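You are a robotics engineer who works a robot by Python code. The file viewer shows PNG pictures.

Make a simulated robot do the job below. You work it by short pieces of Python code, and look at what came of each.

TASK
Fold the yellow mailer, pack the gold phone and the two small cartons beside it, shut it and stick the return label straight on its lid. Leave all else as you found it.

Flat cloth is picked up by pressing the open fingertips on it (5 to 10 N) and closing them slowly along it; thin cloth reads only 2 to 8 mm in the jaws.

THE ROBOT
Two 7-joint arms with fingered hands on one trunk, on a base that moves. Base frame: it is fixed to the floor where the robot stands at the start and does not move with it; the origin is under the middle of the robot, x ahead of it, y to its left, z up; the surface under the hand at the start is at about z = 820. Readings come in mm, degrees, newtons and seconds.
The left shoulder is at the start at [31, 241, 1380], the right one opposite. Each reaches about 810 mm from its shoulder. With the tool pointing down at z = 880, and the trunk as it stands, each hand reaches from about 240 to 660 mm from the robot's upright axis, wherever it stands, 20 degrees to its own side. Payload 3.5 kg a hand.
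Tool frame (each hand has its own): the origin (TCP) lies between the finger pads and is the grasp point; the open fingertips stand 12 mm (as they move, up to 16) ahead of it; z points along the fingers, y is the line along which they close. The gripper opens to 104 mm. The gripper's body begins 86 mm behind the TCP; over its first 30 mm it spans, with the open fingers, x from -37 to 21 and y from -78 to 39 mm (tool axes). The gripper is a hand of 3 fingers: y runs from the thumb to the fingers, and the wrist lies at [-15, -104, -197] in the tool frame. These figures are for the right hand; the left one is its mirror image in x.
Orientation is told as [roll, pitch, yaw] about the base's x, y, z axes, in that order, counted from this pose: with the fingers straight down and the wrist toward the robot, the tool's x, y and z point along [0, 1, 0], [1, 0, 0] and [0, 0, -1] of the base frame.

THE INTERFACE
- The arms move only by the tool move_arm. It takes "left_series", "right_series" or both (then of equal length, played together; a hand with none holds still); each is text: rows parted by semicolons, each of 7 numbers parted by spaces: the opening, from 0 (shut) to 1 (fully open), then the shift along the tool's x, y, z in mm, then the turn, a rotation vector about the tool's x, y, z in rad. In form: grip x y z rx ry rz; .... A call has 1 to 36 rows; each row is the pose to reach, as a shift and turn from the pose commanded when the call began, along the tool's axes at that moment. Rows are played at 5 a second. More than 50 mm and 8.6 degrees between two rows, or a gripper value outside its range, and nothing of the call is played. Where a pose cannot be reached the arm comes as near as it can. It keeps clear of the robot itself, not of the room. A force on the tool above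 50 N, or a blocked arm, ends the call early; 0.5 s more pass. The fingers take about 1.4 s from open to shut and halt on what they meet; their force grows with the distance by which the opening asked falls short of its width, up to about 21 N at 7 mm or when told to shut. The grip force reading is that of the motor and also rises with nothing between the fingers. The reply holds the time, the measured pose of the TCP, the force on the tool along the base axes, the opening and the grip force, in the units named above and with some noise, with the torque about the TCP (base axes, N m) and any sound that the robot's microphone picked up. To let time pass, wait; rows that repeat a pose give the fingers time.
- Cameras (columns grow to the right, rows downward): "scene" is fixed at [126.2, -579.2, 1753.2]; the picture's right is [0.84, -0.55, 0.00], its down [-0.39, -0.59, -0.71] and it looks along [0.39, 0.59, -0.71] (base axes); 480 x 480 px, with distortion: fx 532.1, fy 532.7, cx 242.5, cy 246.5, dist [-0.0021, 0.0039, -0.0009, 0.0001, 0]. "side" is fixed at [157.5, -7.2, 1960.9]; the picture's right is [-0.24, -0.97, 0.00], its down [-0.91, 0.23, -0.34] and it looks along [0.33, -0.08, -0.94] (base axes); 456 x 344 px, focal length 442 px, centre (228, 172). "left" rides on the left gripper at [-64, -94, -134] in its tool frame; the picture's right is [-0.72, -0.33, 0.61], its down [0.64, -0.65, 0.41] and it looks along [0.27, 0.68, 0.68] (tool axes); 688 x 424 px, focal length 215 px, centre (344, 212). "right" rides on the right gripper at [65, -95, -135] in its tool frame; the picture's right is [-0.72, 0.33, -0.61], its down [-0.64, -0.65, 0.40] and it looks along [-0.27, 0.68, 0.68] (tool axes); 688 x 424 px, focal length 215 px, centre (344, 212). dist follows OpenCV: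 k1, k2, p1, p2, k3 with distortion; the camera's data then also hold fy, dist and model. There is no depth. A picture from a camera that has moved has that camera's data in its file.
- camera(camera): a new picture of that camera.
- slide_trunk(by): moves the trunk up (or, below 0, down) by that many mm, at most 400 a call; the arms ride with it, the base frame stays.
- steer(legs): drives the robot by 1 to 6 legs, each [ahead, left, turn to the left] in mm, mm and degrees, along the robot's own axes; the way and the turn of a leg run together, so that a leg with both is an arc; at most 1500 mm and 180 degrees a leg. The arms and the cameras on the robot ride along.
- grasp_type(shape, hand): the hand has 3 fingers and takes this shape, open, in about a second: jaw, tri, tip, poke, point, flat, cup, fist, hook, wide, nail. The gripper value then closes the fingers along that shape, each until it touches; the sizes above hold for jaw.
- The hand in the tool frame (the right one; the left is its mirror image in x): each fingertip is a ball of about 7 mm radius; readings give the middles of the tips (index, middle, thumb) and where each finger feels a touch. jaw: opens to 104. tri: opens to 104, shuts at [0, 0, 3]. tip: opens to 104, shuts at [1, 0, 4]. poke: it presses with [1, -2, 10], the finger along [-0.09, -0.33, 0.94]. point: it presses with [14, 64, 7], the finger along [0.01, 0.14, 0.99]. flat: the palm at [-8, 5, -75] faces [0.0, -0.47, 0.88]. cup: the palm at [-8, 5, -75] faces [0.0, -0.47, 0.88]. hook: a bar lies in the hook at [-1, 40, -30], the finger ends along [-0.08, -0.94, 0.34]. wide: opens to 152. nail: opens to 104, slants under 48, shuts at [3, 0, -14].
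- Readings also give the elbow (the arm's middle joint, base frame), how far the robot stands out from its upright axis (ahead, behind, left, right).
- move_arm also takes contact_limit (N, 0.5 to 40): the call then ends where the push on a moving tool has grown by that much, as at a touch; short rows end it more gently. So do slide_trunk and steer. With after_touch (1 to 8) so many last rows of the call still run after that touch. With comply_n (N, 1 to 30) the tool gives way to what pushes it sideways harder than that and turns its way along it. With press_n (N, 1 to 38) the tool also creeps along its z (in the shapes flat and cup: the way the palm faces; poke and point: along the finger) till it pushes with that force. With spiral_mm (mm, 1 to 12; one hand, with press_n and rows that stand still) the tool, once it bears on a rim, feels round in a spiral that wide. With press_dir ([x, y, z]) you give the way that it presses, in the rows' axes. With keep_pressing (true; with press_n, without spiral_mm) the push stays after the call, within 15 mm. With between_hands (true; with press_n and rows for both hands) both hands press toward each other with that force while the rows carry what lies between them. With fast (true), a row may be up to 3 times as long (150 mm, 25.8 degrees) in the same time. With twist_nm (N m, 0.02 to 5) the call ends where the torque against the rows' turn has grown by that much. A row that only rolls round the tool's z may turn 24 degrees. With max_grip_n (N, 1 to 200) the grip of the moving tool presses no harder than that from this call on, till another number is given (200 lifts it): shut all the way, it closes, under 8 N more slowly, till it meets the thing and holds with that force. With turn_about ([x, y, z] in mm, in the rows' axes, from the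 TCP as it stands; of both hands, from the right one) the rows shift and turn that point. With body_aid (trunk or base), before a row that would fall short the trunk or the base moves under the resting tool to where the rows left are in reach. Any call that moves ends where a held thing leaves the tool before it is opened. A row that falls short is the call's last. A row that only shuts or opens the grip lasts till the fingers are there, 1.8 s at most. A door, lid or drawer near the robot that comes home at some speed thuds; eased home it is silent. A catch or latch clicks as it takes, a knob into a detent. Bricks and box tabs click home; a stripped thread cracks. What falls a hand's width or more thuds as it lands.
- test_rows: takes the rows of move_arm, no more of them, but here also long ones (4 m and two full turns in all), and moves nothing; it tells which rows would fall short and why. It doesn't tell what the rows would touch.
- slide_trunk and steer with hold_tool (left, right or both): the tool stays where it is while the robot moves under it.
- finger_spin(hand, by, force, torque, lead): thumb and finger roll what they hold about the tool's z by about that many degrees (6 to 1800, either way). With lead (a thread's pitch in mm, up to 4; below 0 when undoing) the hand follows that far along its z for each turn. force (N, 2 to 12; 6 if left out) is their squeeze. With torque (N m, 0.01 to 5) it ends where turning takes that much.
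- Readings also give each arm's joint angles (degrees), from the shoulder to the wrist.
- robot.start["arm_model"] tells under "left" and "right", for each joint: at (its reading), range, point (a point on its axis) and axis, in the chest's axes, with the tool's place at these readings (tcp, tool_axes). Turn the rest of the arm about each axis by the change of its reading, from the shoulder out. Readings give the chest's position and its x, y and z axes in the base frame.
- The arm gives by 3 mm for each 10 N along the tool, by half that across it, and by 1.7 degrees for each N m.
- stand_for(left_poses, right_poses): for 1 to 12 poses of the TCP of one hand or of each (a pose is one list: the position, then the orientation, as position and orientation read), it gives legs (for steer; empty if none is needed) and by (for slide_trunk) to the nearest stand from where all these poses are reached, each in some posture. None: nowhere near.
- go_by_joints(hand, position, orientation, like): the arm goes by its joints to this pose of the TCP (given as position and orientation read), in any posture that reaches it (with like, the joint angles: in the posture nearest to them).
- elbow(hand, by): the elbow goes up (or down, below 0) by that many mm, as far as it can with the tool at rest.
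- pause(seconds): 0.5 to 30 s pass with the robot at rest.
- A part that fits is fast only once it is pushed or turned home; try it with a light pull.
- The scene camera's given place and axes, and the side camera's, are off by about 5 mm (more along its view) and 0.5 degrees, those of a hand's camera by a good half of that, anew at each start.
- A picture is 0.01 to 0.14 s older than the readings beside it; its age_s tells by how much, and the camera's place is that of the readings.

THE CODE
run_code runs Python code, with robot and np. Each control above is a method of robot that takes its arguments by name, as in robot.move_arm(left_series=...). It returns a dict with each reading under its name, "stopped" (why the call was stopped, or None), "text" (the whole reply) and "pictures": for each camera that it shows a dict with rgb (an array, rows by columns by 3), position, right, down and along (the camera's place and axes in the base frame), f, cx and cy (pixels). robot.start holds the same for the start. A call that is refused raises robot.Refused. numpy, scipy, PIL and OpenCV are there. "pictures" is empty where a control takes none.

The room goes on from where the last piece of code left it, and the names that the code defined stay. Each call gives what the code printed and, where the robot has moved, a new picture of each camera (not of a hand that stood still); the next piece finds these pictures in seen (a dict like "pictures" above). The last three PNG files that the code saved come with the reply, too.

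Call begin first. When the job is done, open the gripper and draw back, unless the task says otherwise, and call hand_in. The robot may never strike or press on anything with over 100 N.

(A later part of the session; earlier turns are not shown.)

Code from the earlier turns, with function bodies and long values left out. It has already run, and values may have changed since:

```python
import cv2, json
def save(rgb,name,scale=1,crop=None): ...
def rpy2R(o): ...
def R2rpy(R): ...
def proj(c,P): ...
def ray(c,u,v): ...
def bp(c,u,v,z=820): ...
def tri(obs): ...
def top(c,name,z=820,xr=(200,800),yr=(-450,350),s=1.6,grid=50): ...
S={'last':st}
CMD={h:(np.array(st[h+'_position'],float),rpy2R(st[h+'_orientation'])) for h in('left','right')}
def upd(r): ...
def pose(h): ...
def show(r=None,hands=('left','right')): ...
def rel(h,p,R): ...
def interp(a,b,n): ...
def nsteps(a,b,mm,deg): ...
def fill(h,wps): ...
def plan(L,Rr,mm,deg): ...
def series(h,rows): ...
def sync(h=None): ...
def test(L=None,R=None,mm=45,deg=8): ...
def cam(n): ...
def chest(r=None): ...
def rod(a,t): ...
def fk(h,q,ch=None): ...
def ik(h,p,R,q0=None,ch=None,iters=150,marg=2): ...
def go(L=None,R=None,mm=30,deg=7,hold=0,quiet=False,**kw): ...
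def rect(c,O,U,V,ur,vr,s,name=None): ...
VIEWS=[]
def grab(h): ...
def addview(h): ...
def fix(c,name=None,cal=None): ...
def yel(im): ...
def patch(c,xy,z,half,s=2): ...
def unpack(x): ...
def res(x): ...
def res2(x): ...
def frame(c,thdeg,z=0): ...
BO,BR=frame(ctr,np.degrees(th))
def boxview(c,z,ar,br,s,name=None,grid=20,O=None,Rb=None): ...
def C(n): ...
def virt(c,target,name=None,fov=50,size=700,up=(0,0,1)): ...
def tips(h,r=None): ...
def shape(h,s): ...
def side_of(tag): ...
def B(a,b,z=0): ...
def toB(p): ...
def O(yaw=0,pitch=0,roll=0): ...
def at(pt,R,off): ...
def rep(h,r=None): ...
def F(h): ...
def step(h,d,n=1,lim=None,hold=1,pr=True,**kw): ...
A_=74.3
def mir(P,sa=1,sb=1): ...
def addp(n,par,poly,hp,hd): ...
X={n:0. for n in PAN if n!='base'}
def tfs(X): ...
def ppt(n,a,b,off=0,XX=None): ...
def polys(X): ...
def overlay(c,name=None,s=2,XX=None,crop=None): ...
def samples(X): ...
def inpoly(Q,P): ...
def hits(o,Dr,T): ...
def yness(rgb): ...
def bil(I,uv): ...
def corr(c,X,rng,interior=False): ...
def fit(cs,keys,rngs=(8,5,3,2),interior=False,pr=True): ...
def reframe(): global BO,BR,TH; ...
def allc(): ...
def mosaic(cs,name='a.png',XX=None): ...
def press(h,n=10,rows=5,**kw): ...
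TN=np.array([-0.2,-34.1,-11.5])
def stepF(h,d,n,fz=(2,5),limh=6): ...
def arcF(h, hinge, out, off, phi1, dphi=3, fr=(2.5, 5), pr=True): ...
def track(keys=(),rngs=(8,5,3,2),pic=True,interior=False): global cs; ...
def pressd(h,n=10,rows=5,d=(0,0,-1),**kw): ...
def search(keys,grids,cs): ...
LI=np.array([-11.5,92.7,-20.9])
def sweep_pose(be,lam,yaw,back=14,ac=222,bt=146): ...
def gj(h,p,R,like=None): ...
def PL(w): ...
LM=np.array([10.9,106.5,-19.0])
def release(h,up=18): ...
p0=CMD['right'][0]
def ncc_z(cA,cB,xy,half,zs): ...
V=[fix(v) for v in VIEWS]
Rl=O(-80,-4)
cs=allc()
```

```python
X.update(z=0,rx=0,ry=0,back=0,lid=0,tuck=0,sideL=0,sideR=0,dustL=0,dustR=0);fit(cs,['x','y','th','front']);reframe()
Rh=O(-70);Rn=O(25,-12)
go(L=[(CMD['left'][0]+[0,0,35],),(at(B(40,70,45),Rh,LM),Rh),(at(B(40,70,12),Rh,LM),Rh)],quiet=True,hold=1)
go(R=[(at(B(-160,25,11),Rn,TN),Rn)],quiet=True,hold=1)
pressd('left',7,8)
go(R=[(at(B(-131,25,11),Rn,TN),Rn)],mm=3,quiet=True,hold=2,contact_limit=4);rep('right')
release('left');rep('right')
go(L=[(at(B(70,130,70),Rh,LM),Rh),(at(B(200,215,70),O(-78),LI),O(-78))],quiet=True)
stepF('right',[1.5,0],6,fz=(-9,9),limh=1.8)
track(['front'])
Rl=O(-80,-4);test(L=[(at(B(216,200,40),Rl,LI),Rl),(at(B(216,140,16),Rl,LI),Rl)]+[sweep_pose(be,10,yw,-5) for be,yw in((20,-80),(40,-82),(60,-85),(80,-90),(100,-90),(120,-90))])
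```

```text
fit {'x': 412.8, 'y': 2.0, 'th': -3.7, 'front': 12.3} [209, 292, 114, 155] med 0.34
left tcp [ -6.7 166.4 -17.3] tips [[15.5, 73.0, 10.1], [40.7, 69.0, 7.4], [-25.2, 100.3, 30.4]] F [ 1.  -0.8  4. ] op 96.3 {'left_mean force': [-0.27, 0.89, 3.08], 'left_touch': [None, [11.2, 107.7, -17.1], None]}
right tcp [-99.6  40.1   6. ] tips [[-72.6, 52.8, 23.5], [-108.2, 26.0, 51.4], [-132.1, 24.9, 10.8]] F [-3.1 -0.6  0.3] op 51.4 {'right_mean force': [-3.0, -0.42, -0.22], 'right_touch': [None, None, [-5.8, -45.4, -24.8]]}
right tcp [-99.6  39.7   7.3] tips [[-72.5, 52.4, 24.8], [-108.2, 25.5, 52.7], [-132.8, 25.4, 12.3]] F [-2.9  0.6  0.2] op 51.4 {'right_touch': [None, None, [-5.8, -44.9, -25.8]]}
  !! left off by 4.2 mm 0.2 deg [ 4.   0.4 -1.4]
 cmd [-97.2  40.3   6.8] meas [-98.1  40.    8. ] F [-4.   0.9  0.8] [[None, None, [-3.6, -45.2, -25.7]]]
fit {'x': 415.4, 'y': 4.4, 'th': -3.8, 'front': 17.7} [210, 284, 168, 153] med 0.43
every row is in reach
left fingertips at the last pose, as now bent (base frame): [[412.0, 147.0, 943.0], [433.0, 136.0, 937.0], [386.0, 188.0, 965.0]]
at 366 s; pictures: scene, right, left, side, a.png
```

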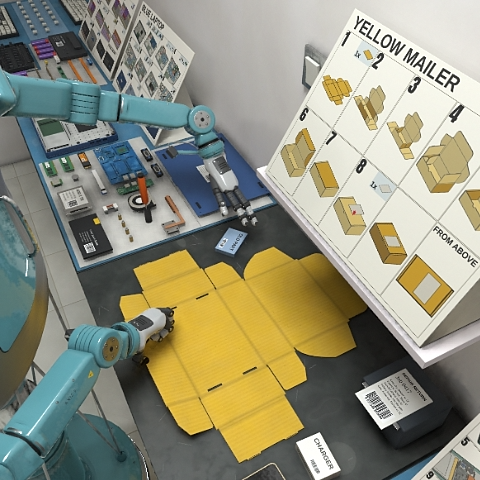

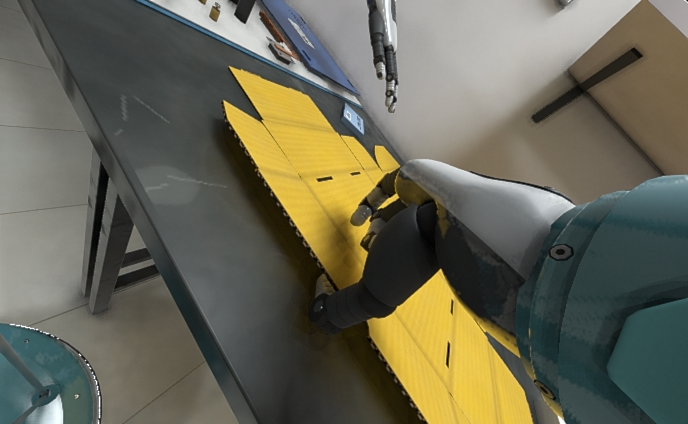

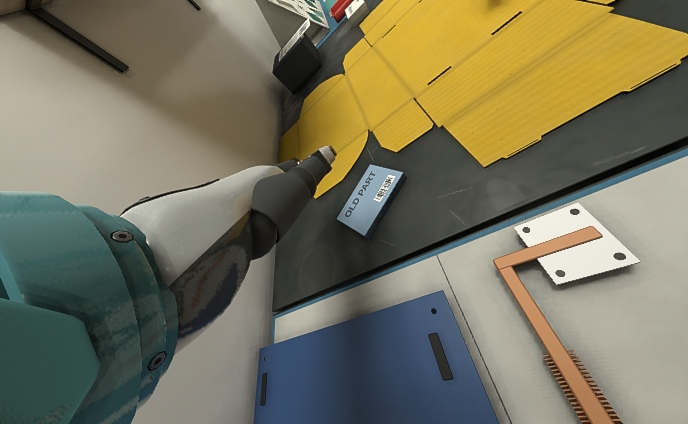

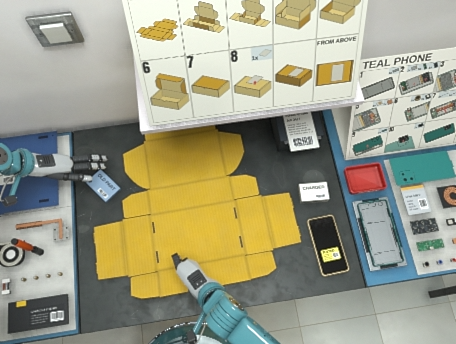

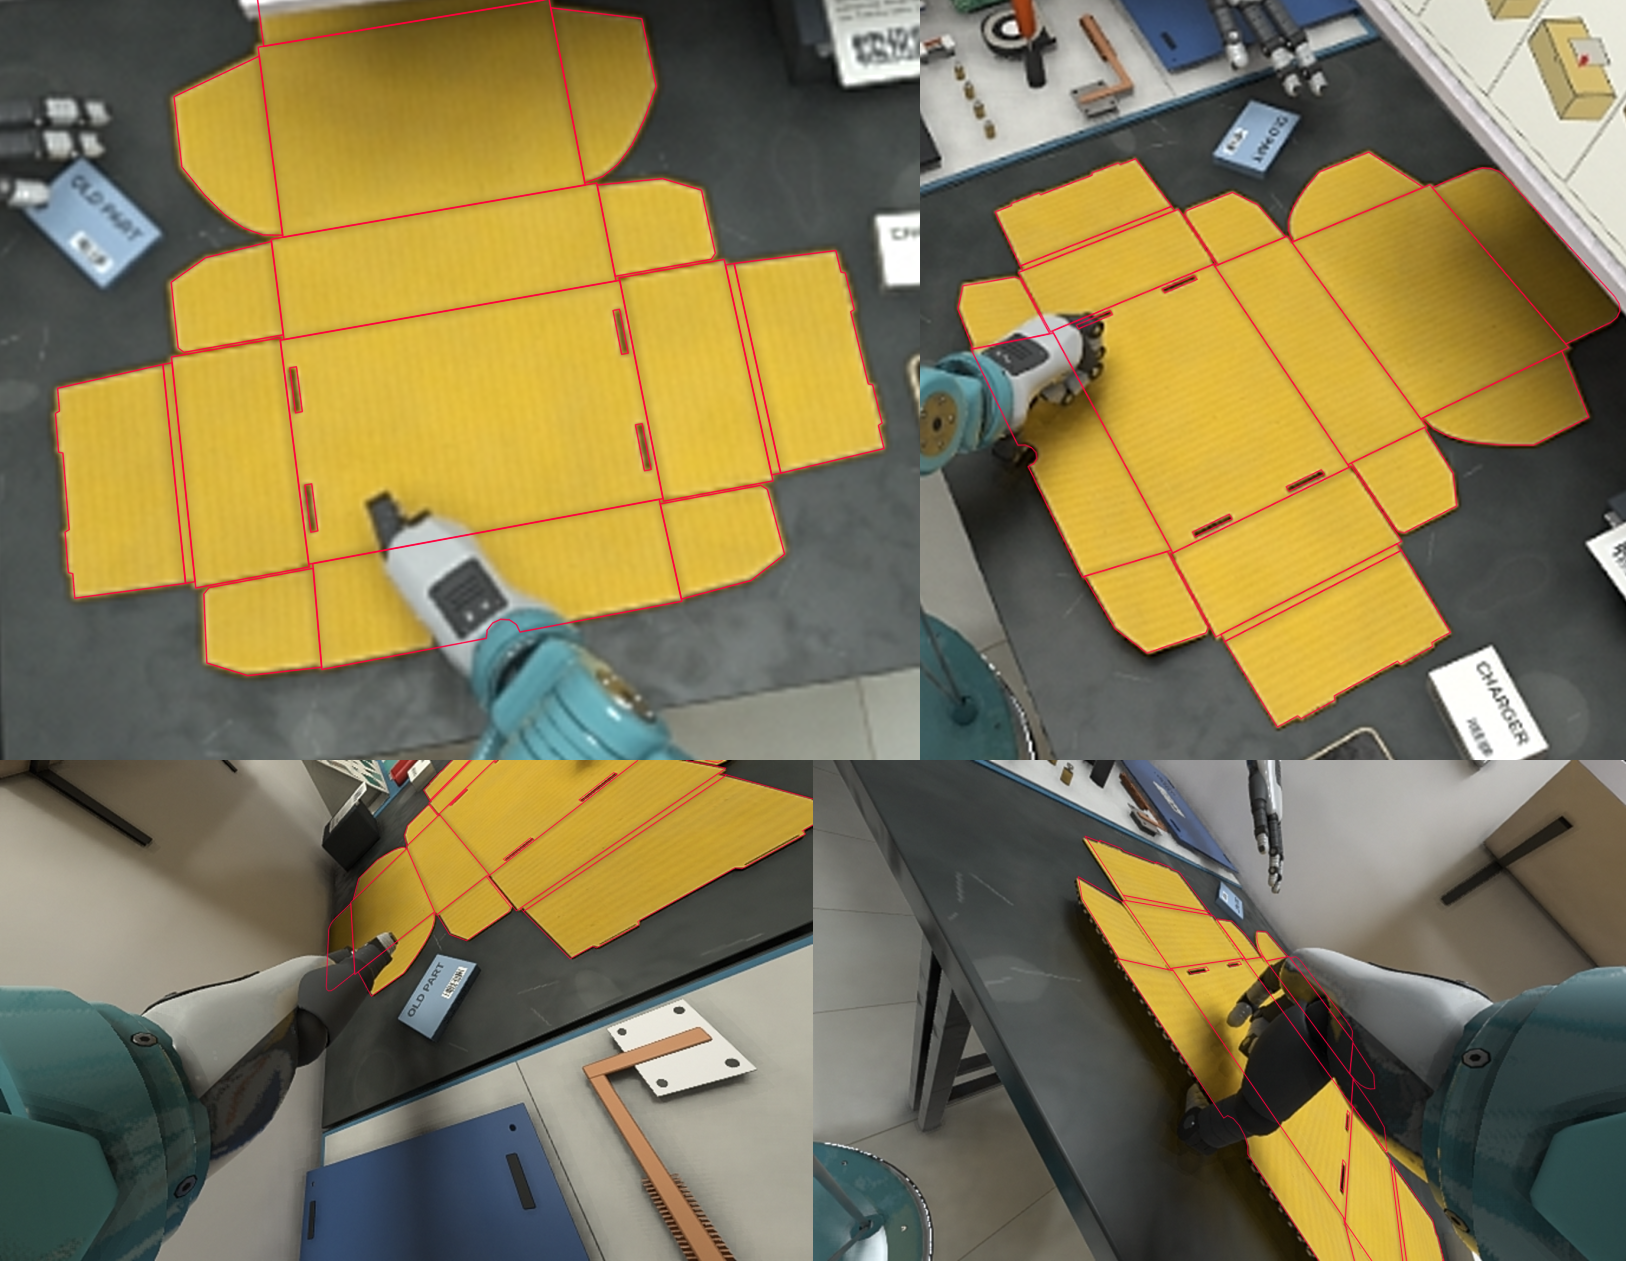

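```python
reframe();step('right',[-1.2,0,0]);p0=CMD['right'][0].copy()
def lift_h(h): return p0+BR@[497-np.sqrt(497**2+20**2-(20+h)**2),0,h]
adj=0
for h in(15,35,55,75,95,115,135):
    go(R=[(lift_h(h)+BR@[adj,0,0],)],mm=8,quiet=True,hold=1);f=F('right');print(h,adj,f,S['last'].get('right_touch'))
    if f[0]>-1.0: adj+=1
    elif f[0]<-3: adj-=1
X.update(x=X['x']+14,z=92,ry=17,front=19,back=2,lid=3,tuck=0)
cs=allc();fit(cs,['x','y','th','z','rx','ry','front','back','lid','tuck'],(15,12,8,5,3,2))
e=[toB(ppt('dustL',208,166)),toB(ppt('dustL',240,166))];print(e)
if e[1][2]>24:
    a0=e[0][0]+2;db=e[0][1]-166
    go(L=[(at(B(a0,200+db,36),Rl,LI),Rl),(at(B(a0,180+db,22),Rl,LI),Rl),(at(B(a0,165+db,14),Rl,LI),Rl),(at(B(a0,141+db,13),Rl,LI),Rl)],mm=6,quiet=True,hold=1);rep('left');rep('right')
track(['z','rx','ry','front','back','lid','tuck'])
```

```text
cmd [-100.9   37.6    6.8] meas [-101.    37.3    8. ] F [-1.8  0.1  0.7] [[None, None, [-5.1, -45.1, -26.1]]]
15 0 [-1.4 -0.3 -0.1] [None, None, [-6.6, -45.0, -26.5]]
35 0 [-1.5 -0.3  0.1] [None, None, [1.2, -31.0, -17.9]]
55 0 [-0.5 -0.2 -1.3] [None, None, [1.3, -30.2, -18.1]]
75 1 [-1.2  0.4  0. ] [None, None, [-0.5, -30.3, -16.5]]
95 1 [-0.7  0.1  0.6] [None, None, [0.3, -28.0, -17.3]]
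115 2 [-0.3 -0.  -0.3] [None, None, [1.0, -30.1, -17.3]]
135 3 [-1.8  0.6  0. ] [None, None, [-0.1, -29.7, -15.6]]
fit {'x': 429.1, 'y': 4.4, 'th': -4.0, 'z': 89.7, 'rx': 0.3, 'ry': 20.2, 'front': 18.8, 'back': 3.7, 'lid': 3.8, 'tuck': -0.8} [204, 268, 100, 165] med 0.33
[array([213.5, 166.3,  32.3]), array([244.7, 166.2,  25.3])]
t 376.8 stopped None
  left [643.4, 261.2, 816.1] [0.2, -4.0, -83.5] F [-0.5, 0.5, -0.5] op 96.3 gf 0.0
  >> ['left hand out of reach, approached as far as the arm can: row 15 (row 15: the arm is stretched; short by 6.0 mm and 0.0 degrees)']
left tcp [210.4 271.4  -4.4] tips [[216.1, 177.0, 27.5], [240.3, 171.1, 22.6], [180.6, 211.8, 45.9]] F [-0.5  0.5 -0.5] op 96.3 {}
right tcp [-73.6  38.1 141.8] tips [[-46.5, 50.9, 159.3], [-82.1, 24.0, 187.2], [-107.7, 24.6, 146.3]] F [ 0.1 -0.6  0. ] op 50.8 {'right_touch': [None, None, [0.0, -28.7, -17.1]]}
fit {'x': 428.5, 'y': 3.1, 'th': -4.0, 'z': 90.6, 'rx': 0.5, 'ry': 20.2, 'front': 18.9, 'back': 3.7, 'lid': 4.0, 'tuck': -0.8} [205, 270, 101, 160] med 0.42
at 377 s; pictures: scene, right, left, side, a.png
```

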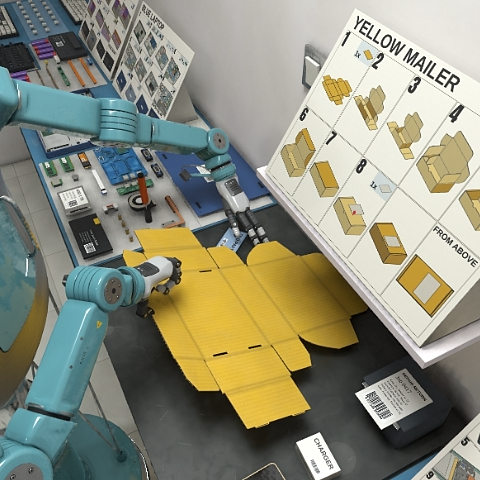

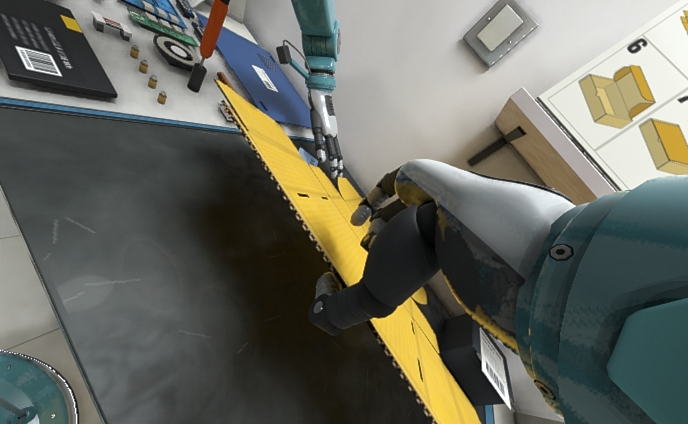

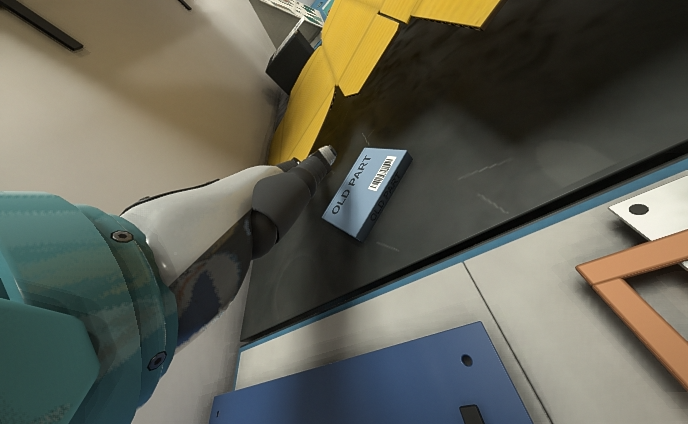

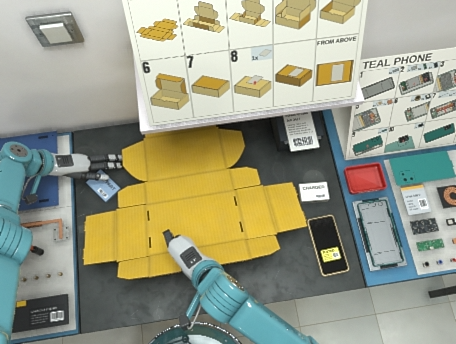

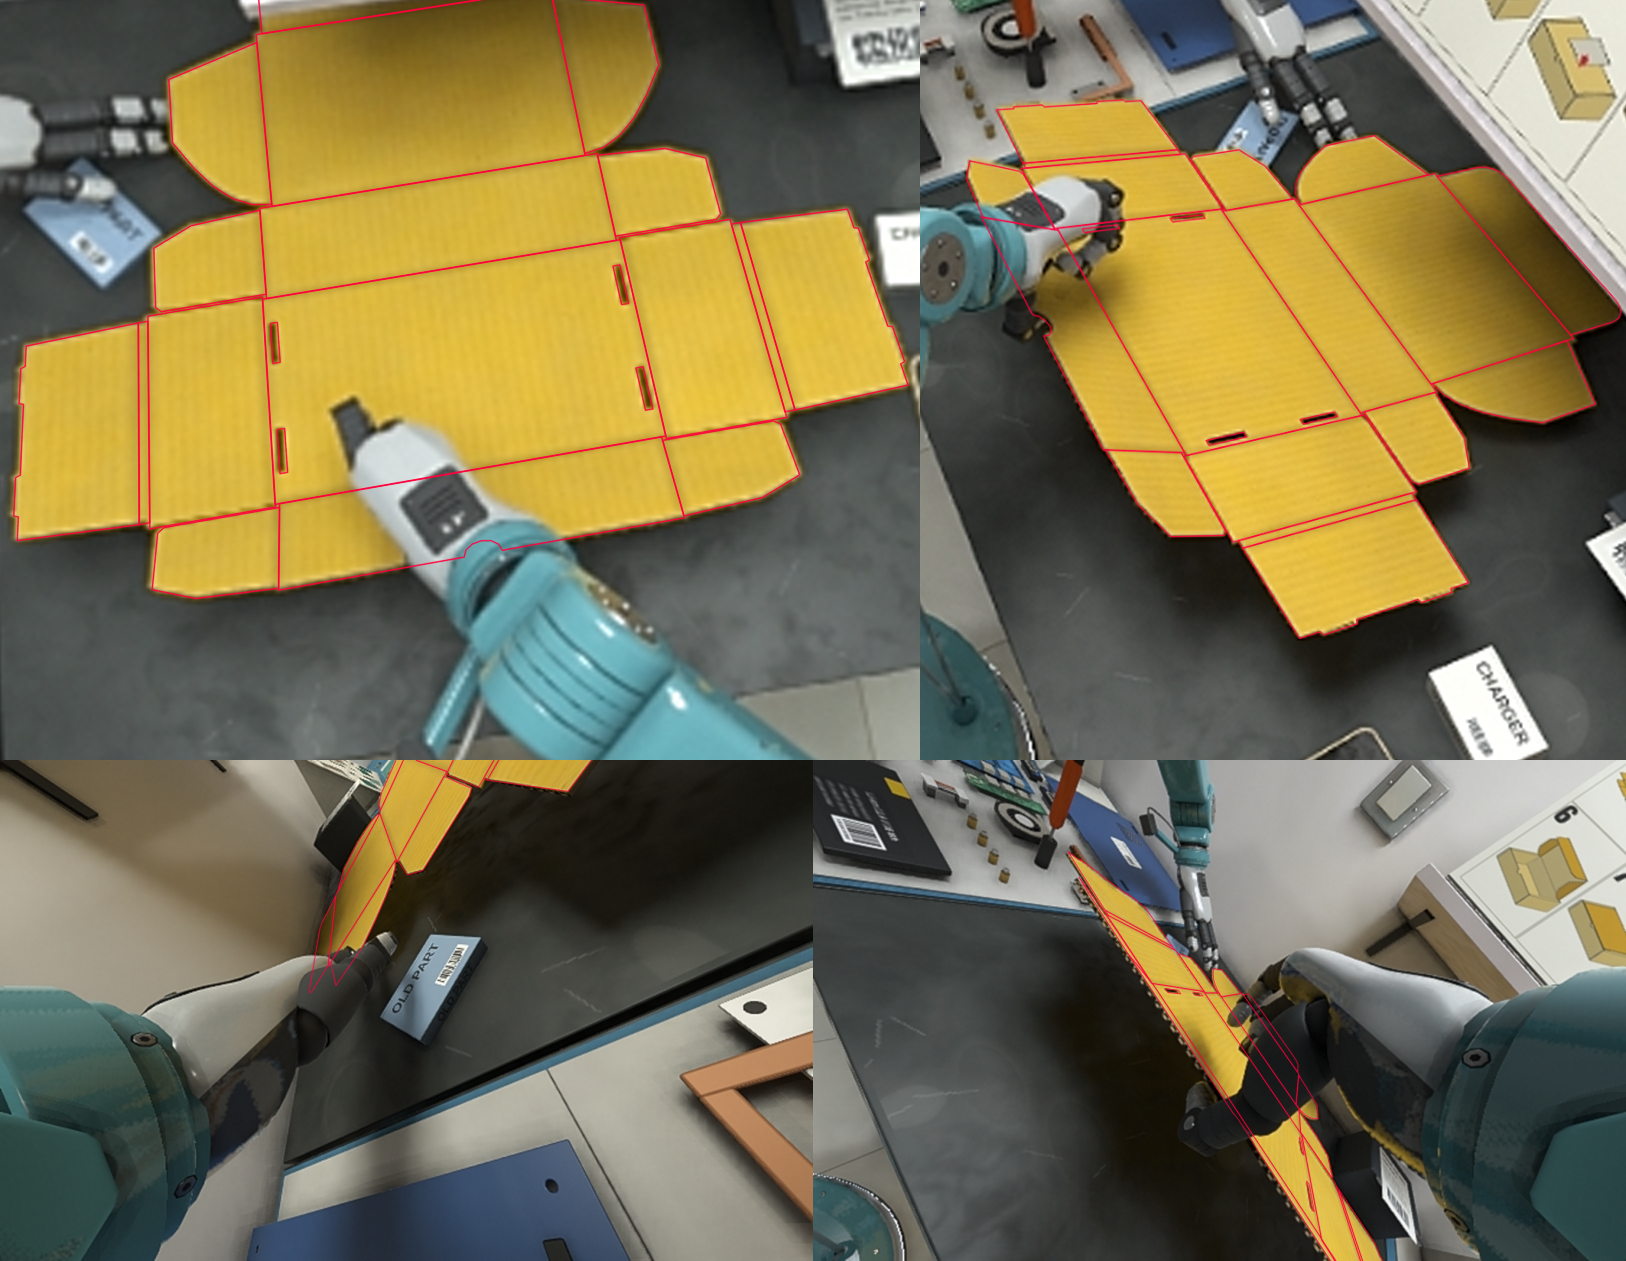

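```python
go(R=[(lift_h(158)+BR@[adj+1.5,0,0],)],mm=6,quiet=True,hold=1);print(F('right'),S['last'].get('right_touch'))
Rl=O(-68,-4)
w=[(at(B(205,182,25),Rl,LI),Rl),(at(B(208,166,16),Rl,LI),Rl),(at(B(212,138,15),Rl,LI),Rl)]
go(L=w,mm=6,quiet=True,hold=1);rep('left');rep('right')
X.update(z=105,ry=23,x=X['x']+5)
track(['z','rx','ry','front','back','lid','tuck'])
```

```text
[-0.9  0.6  1.2] [None, None, [-0.6, -28.8, -15.4]]
left tcp [186.7 227.4 -13.5] tips [[211.3, 136.1, 18.3], [236.1, 135.1, 13.2], [169.7, 163.1, 37.1]] F [0.3 0.9 0.1] op 96.3 {'left_touch': [None, [8.9, 80.8, -56.0], None]}
right tcp [-64.1  36.7 164. ] tips [[-37.0, 49.5, 181.5], [-72.5, 22.5, 209.4], [-96.7, 22.9, 169.1]] F [-2.3 -0.5 -1. ] op 51.4 {'right_touch': [None, None, [-7.0, -43.5, -31.4]]}
fit {'x': 433.6, 'y': 0.0, 'th': -4.9, 'z': 111.6, 'rx': 2.4, 'ry': 24.1, 'front': 17.7, 'back': 5.4, 'lid': 3.6, 'tuck': -1.9} [205, 275, 93, 208] med 0.36
at 381 s; pictures: scene, right, left, side, a.png
```

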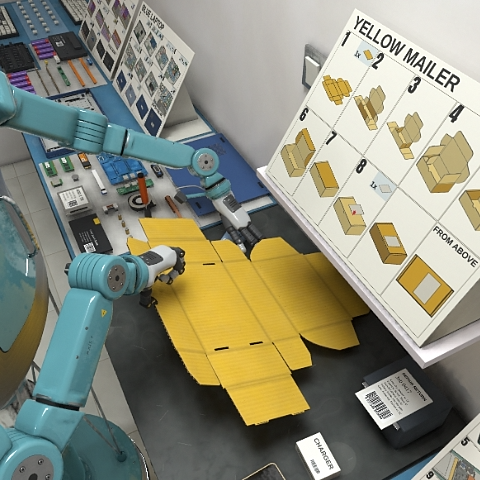

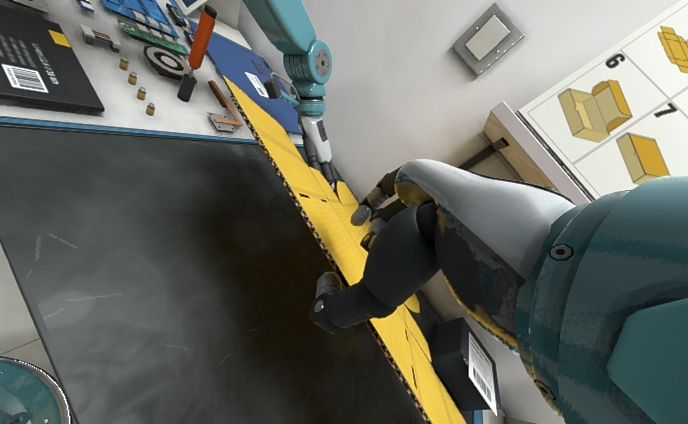

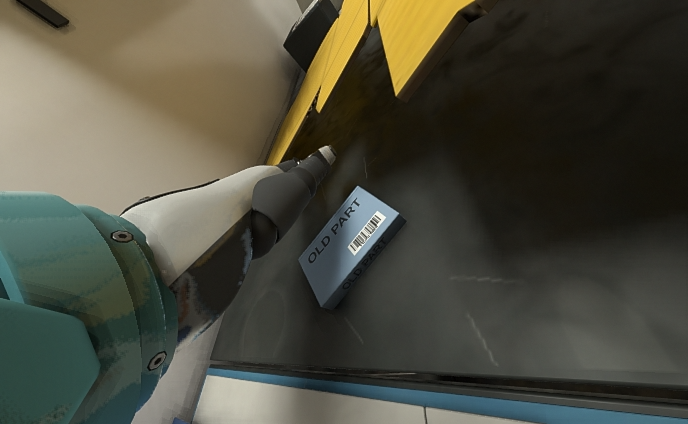

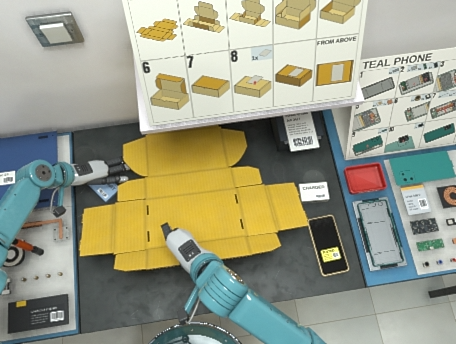

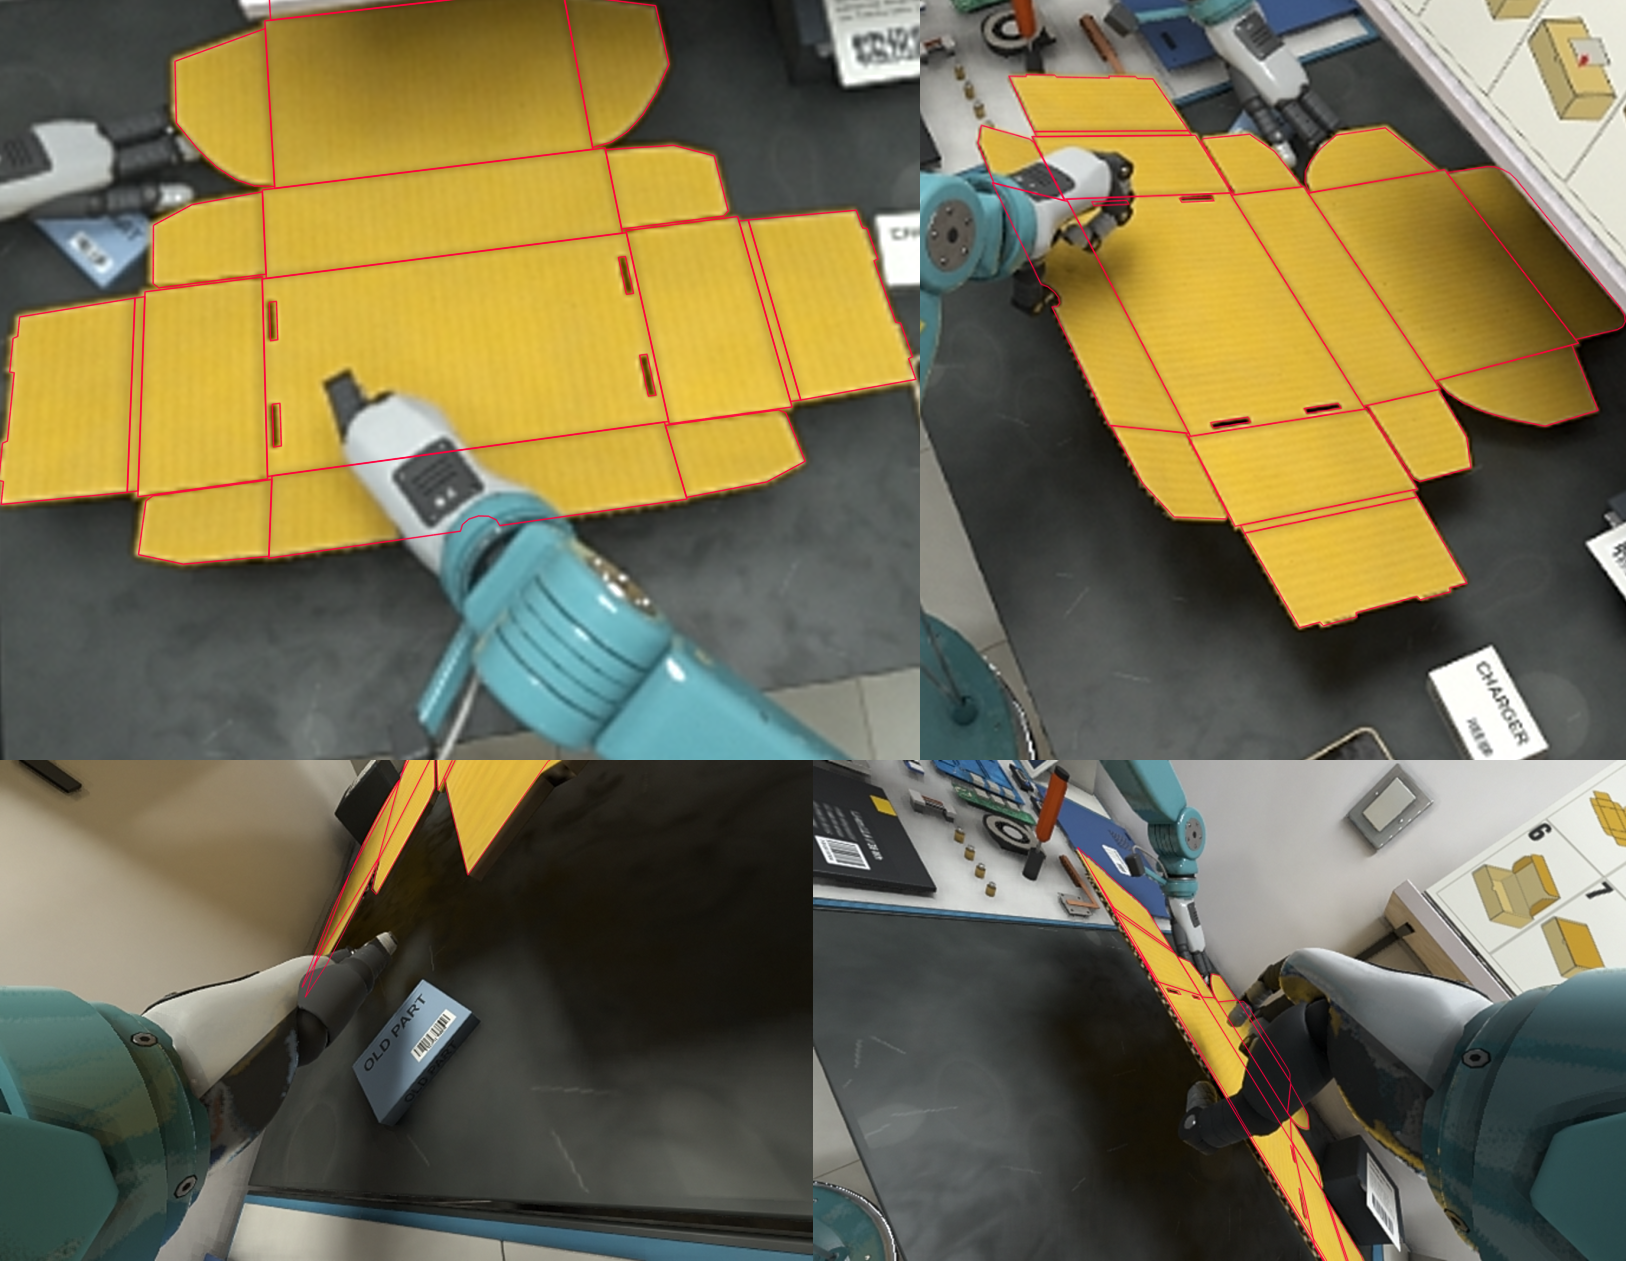

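```python
go(R=[(lift_h(h)+BR@[adj*h/158-1,0,0],) for h in(140,115,90,65,40,20,3)],mm=8,quiet=True,hold=1);rep('right');rep('left')
X.update(x=413,z=14,ry=-3,rx=5,front=15,back=0,lid=0,tuck=0)
cs=allc();fit(cs,['x','y','th','z','rx','ry','front','back','lid','tuck','sideL','sideR','dustL','dustR'],(20,15,12,8,5,3,2));mosaic(cs)
```

```text
right tcp [-100.9   37.7   11.8] tips [[-73.4, 50.0, 29.3], [-109.4, 23.6, 57.2], [-133.5, 23.7, 17.4]] F [-1.2  0.7  0.6] op 50.8 {'right_touch': [[4.0, 31.4, -3.4], None, [-5.8, -45.2, -27.0]]}
left tcp [186.6 227.3 -13.6] tips [[210.1, 136.0, 17.7], [234.0, 136.9, 9.3], [169.4, 163.0, 36.9]] F [ 0.   1.5 -0.3] op 96.3 {'left_touch': [[-11.8, 83.2, -49.8], None, None]}
fit {'x': 415.8, 'y': -1.4, 'th': -5.8, 'z': 16.1, 'rx': 5.2, 'ry': -2.2, 'front': 14.8, 'back': -0.3, 'lid': -3.0, 'tuck': -15.2, 'sideL': -0.1, 'sideR': 4.2, 'dustL': 7.2, 'dustR': 0.7} [206, 302, 116, 168] med 0.37
at 387 s; pictures: scene, right, side, a.png
```

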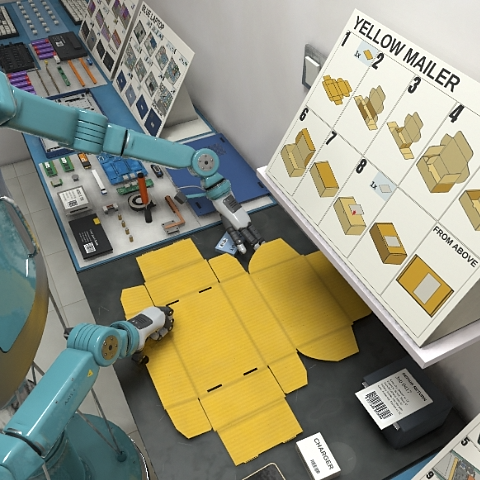

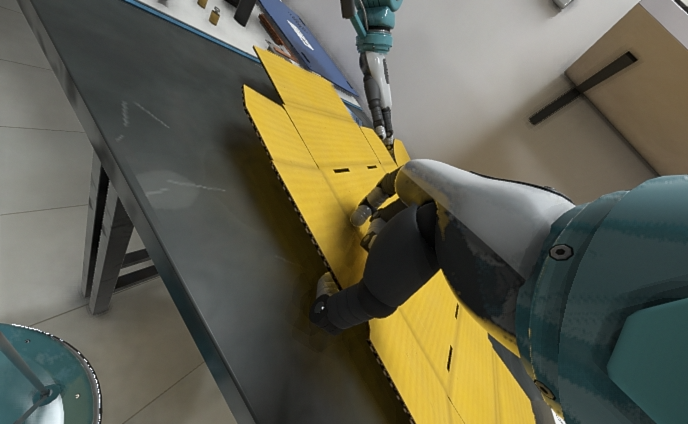

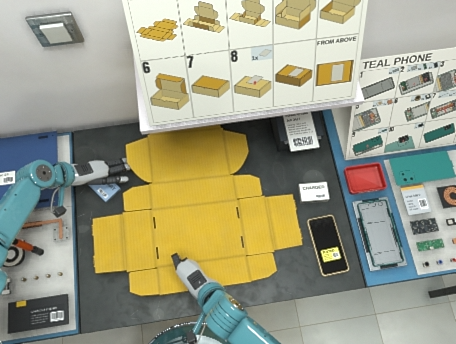

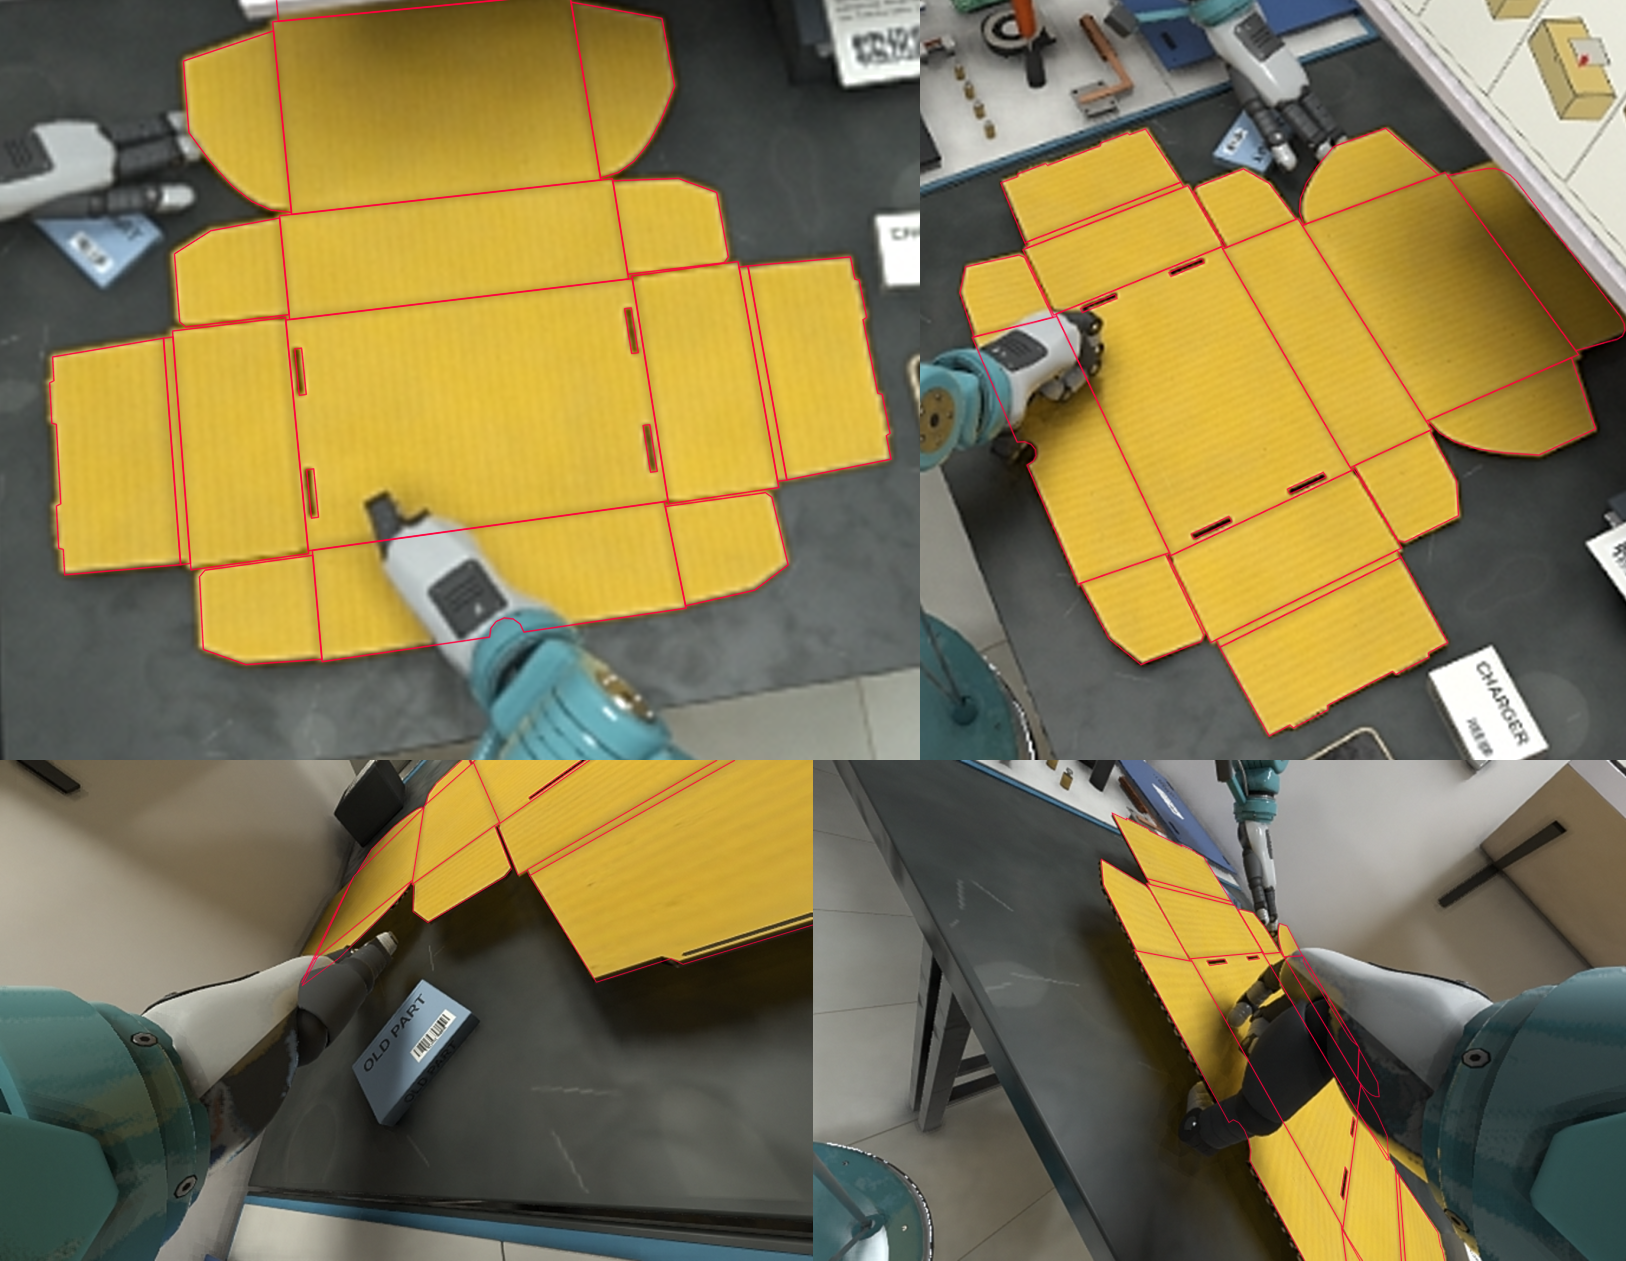

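```python
reframe()
p=CMD['right'][0]
go(R=[(p+BR@[-12,0,-2],),(p+BR@[-32,0,-2],),(p+BR@[-32,0,40],),(B(-30,0,90),O(60))],mm=10,quiet=True,hold=1)
shape('right','jaw')
go(R=[(B(35,20,50),O(75))],quiet=True,hold=1);rep('left')
go(R=[(B(35,20,16),O(75))],mm=3,quiet=True,hold=1,contact_limit=12);press('right',16,8);rep('left')
X.update(z=0,rx=0,ry=0,back=5,lid=3,tuck=0,sideL=0,sideR=0,dustL=10,dustR=0)
track(['front','back','lid','tuck','dustL'],(15,12,8,5,3,2))
```

```text
left tcp [178.2 239.2 -13.7] tips [[205.1, 148.1, 17.0], [229.0, 151.0, 8.4], [163.3, 174.4, 36.9]] F [-0.3 -0.1 -0.1] op 96.3 {}
t 397.7 stopped None
  right [450.4, 15.0, 839.8] [-0.1, -0.1, 68.9] F [0.4, -0.2, 0.7] op 96.4 gf 0.0
  >> ['right hand out of reach, approached as far as the arm can: row 12 (row 12: the arm is stretched; short by 4.0 mm and 0.0 degrees)']
t 398.6 stopped None
  right [450.5, 16.2, 838.4] [-0.1, -0.1, 68.9] F [0.1, -0.6, 0.2] op 96.4 gf 0.1
  >> ['right hand out of reach, approached as far as the arm can: row 1 (row 1: the arm is stretched; short by 0.0 mm and 0.0 degrees)']
right tcp [32.7 21.  17.9] tips [[42.1, 76.2, 13.4], [58.9, 75.6, 13.8], [16.5, -36.9, 17.1]] F [ 0.2 -0.6  0.2] op 96.4 {}
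left tcp [178.3 239.2 -13.7] tips [[205.2, 148.1, 17.0], [229.1, 151.0, 8.4], [163.4, 174.4, 36.9]] F [ 0.5 -0.1  0.2] op 96.3 {}
fit {'x': 411.4, 'y': -14.9, 'th': -9.2, 'front': 12.3, 'back': 0.7, 'lid': -0.3, 'tuck': -2.7, 'dustL': -0.2} [206, 261, 84, 98] med 0.3
at 401 s; pictures: scene, right, side, a.png
```

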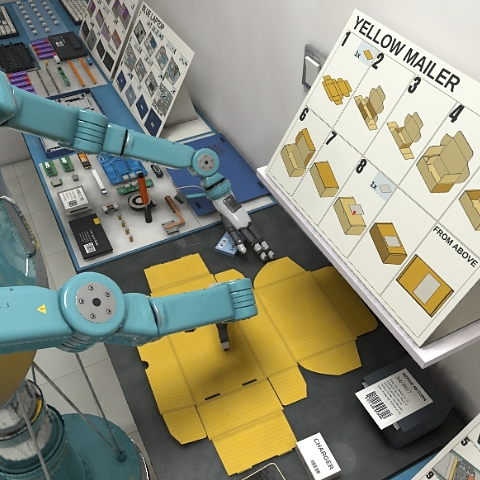

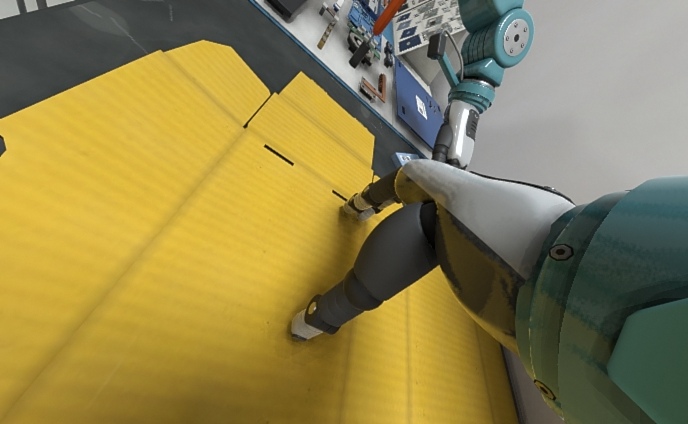

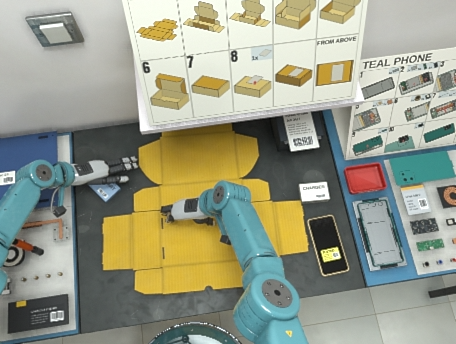

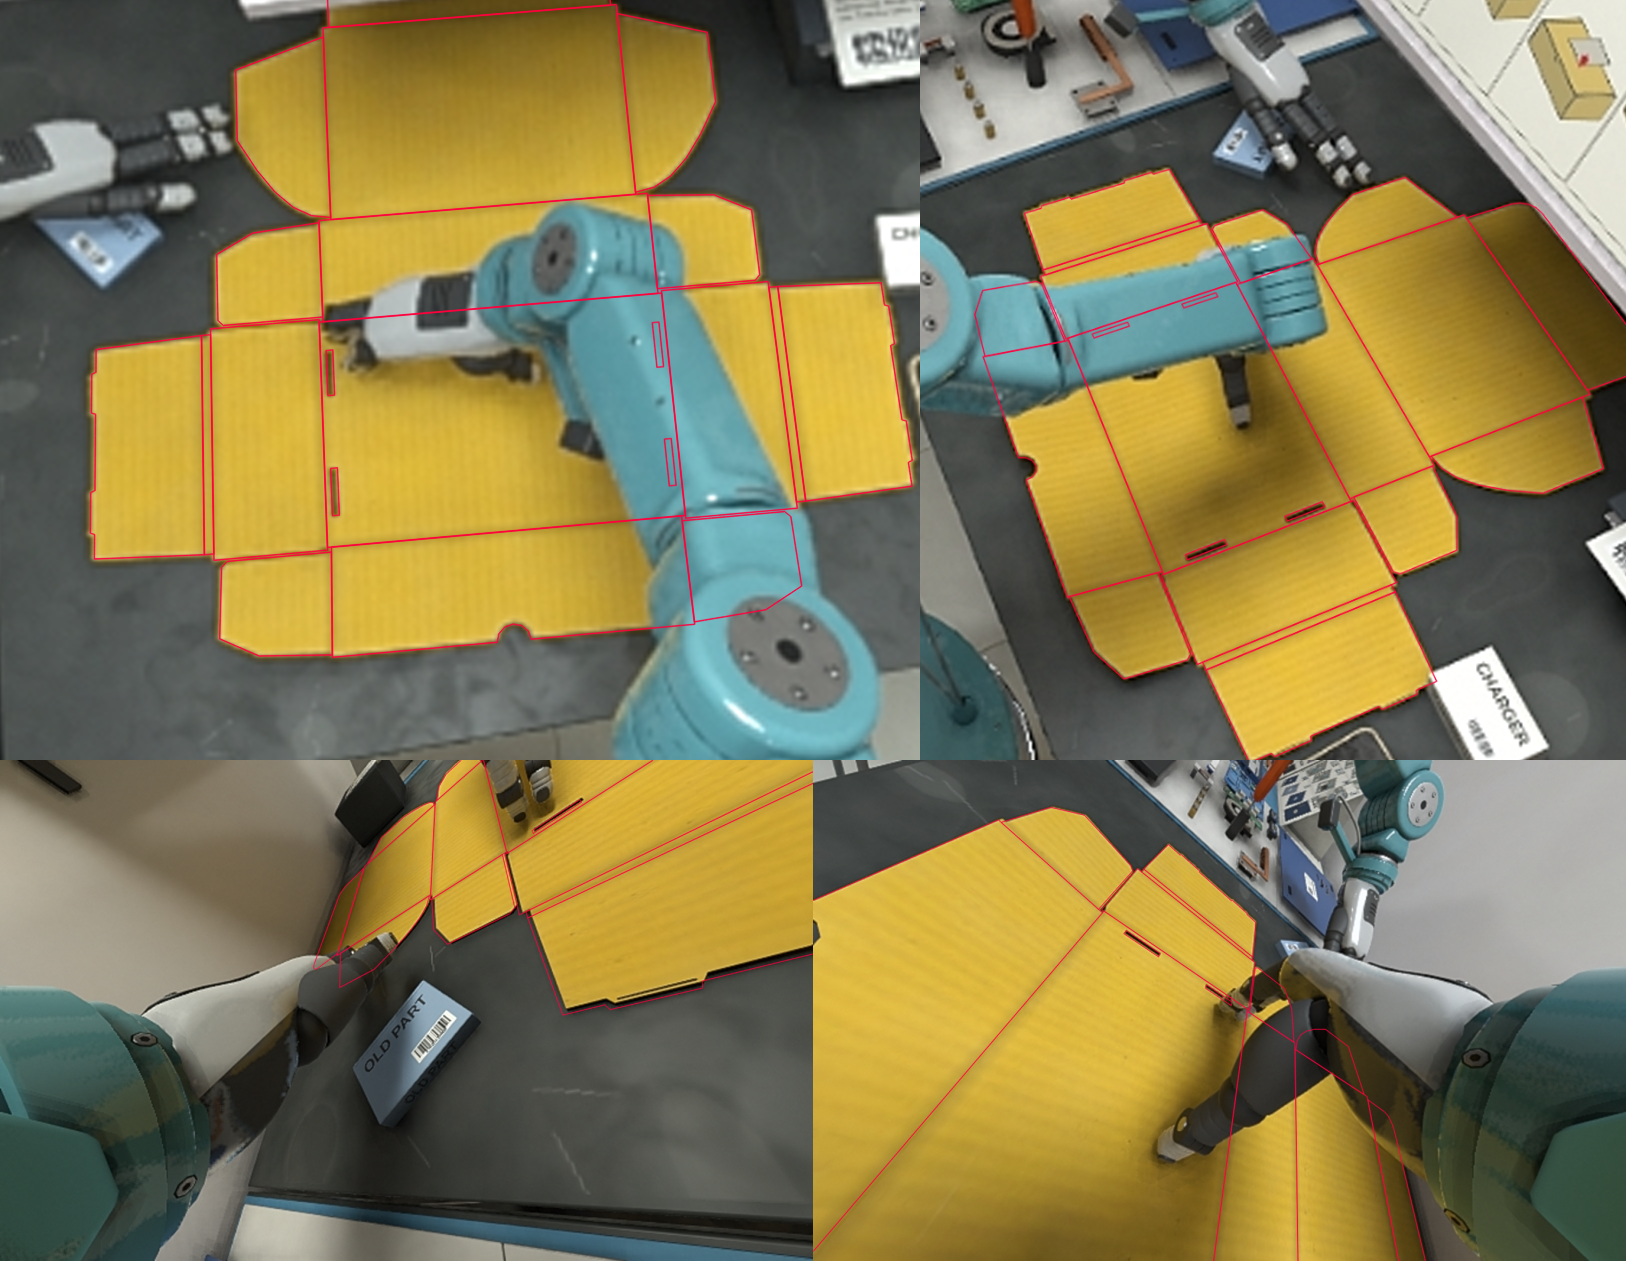

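```python
X.update(back=0,lid=0,tuck=0,dustL=0);fit(cs,['x','y','th','front']);reframe()
sync()
Rn=O(25,-8)
go(L=[(CMD['left'][0]+[0,0,70],)],R=[(CMD['right'][0]+[-20,0,50],)],quiet=True)
go(L=[(B(90,170,110),O(-70))],R=[(B(-110,-20,70),Rn)],quiet=True)
shape('left','jaw');shape('right','nail')
go(L=[(B(42,40,60),O(-80)),(B(42,40,17),O(-80))],R=[(at(B(-160,-45,45),Rn,TN),Rn,0.5),(at(B(-160,-45,30),Rn,TN),Rn,0.5)],quiet=True,hold=2)
press('left',16,8)
go(R=[(at(B(-159,-45,9.5),Rn,TN),Rn)],mm=8,quiet=True,hold=1);rep('right')
def arc_pts(hinge,out,lat,r,off,a0,a1,n):
    # point at radius r on a panel, offset 'off' behind its outer face
    res=[]
    for t in np.radians(np.linspace(a0,a1,n)):
        er=out*np.cos(t)+np.array([0,0,np.sin(t)]);et=-out*np.sin(t)+np.array([0,0,np.cos(t)])
        res.append(hinge+lat+er*r-et*off)
    return res
w=[(at(B(-135,-45,10),Rn,TN),Rn)]+[(at(q,Rn,TN),Rn) for q in arc_pts(B(-A_,0,1),-BR[:,0],BR[:,1]*-45,60,8,22,88,12)]
go(R=w,mm=4,quiet=True,hold=5,contact_limit=12);rep('right')
X['front']=86;track(['front'])
```

```text
fit {'x': 411.4, 'y': -14.8, 'th': -9.2, 'front': 12.4} [206, 260, 88, 99] med 0.34
left tcp [42.4 37.1 12.4] tips [[46.3, -19.0, 10.2], [63.7, -17.5, 10.4], [32.7, 94.7, 8.6]] F [-3.2  4.9 16.8] op 103.0 {'left_mean force': [-1.56, 3.51, 13.03], 'left_touch': [None, [8.6, 60.8, 12.2], [0.0, -59.0, 8.7]]}
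right tcp [-126.9  -31.7    3. ] tips [[-98.8, -18.5, 18.1], [-131.5, -45.1, 49.4], [-159.2, -47.0, 10.1]] F [0.5 0.5 0. ] op 51.9 {}
right tcp [-54.  -31.6  55.1] tips [[-25.8, -18.4, 70.2], [-58.7, -45.0, 101.5], [-87.8, -44.6, 62.1]] F [-4.1 -0.4 -1.7] op 52.7 {'right_mean force': [-4.37, -0.27, -1.87], 'right_touch': [None, None, [-0.1, -29.6, -10.6]]}
fit {'x': 411.8, 'y': -18.3, 'th': -8.8, 'front': 83.8} [170, 213, 90, 61] med 0.5
at 426 s; pictures: scene, right, left, side, a.png
```

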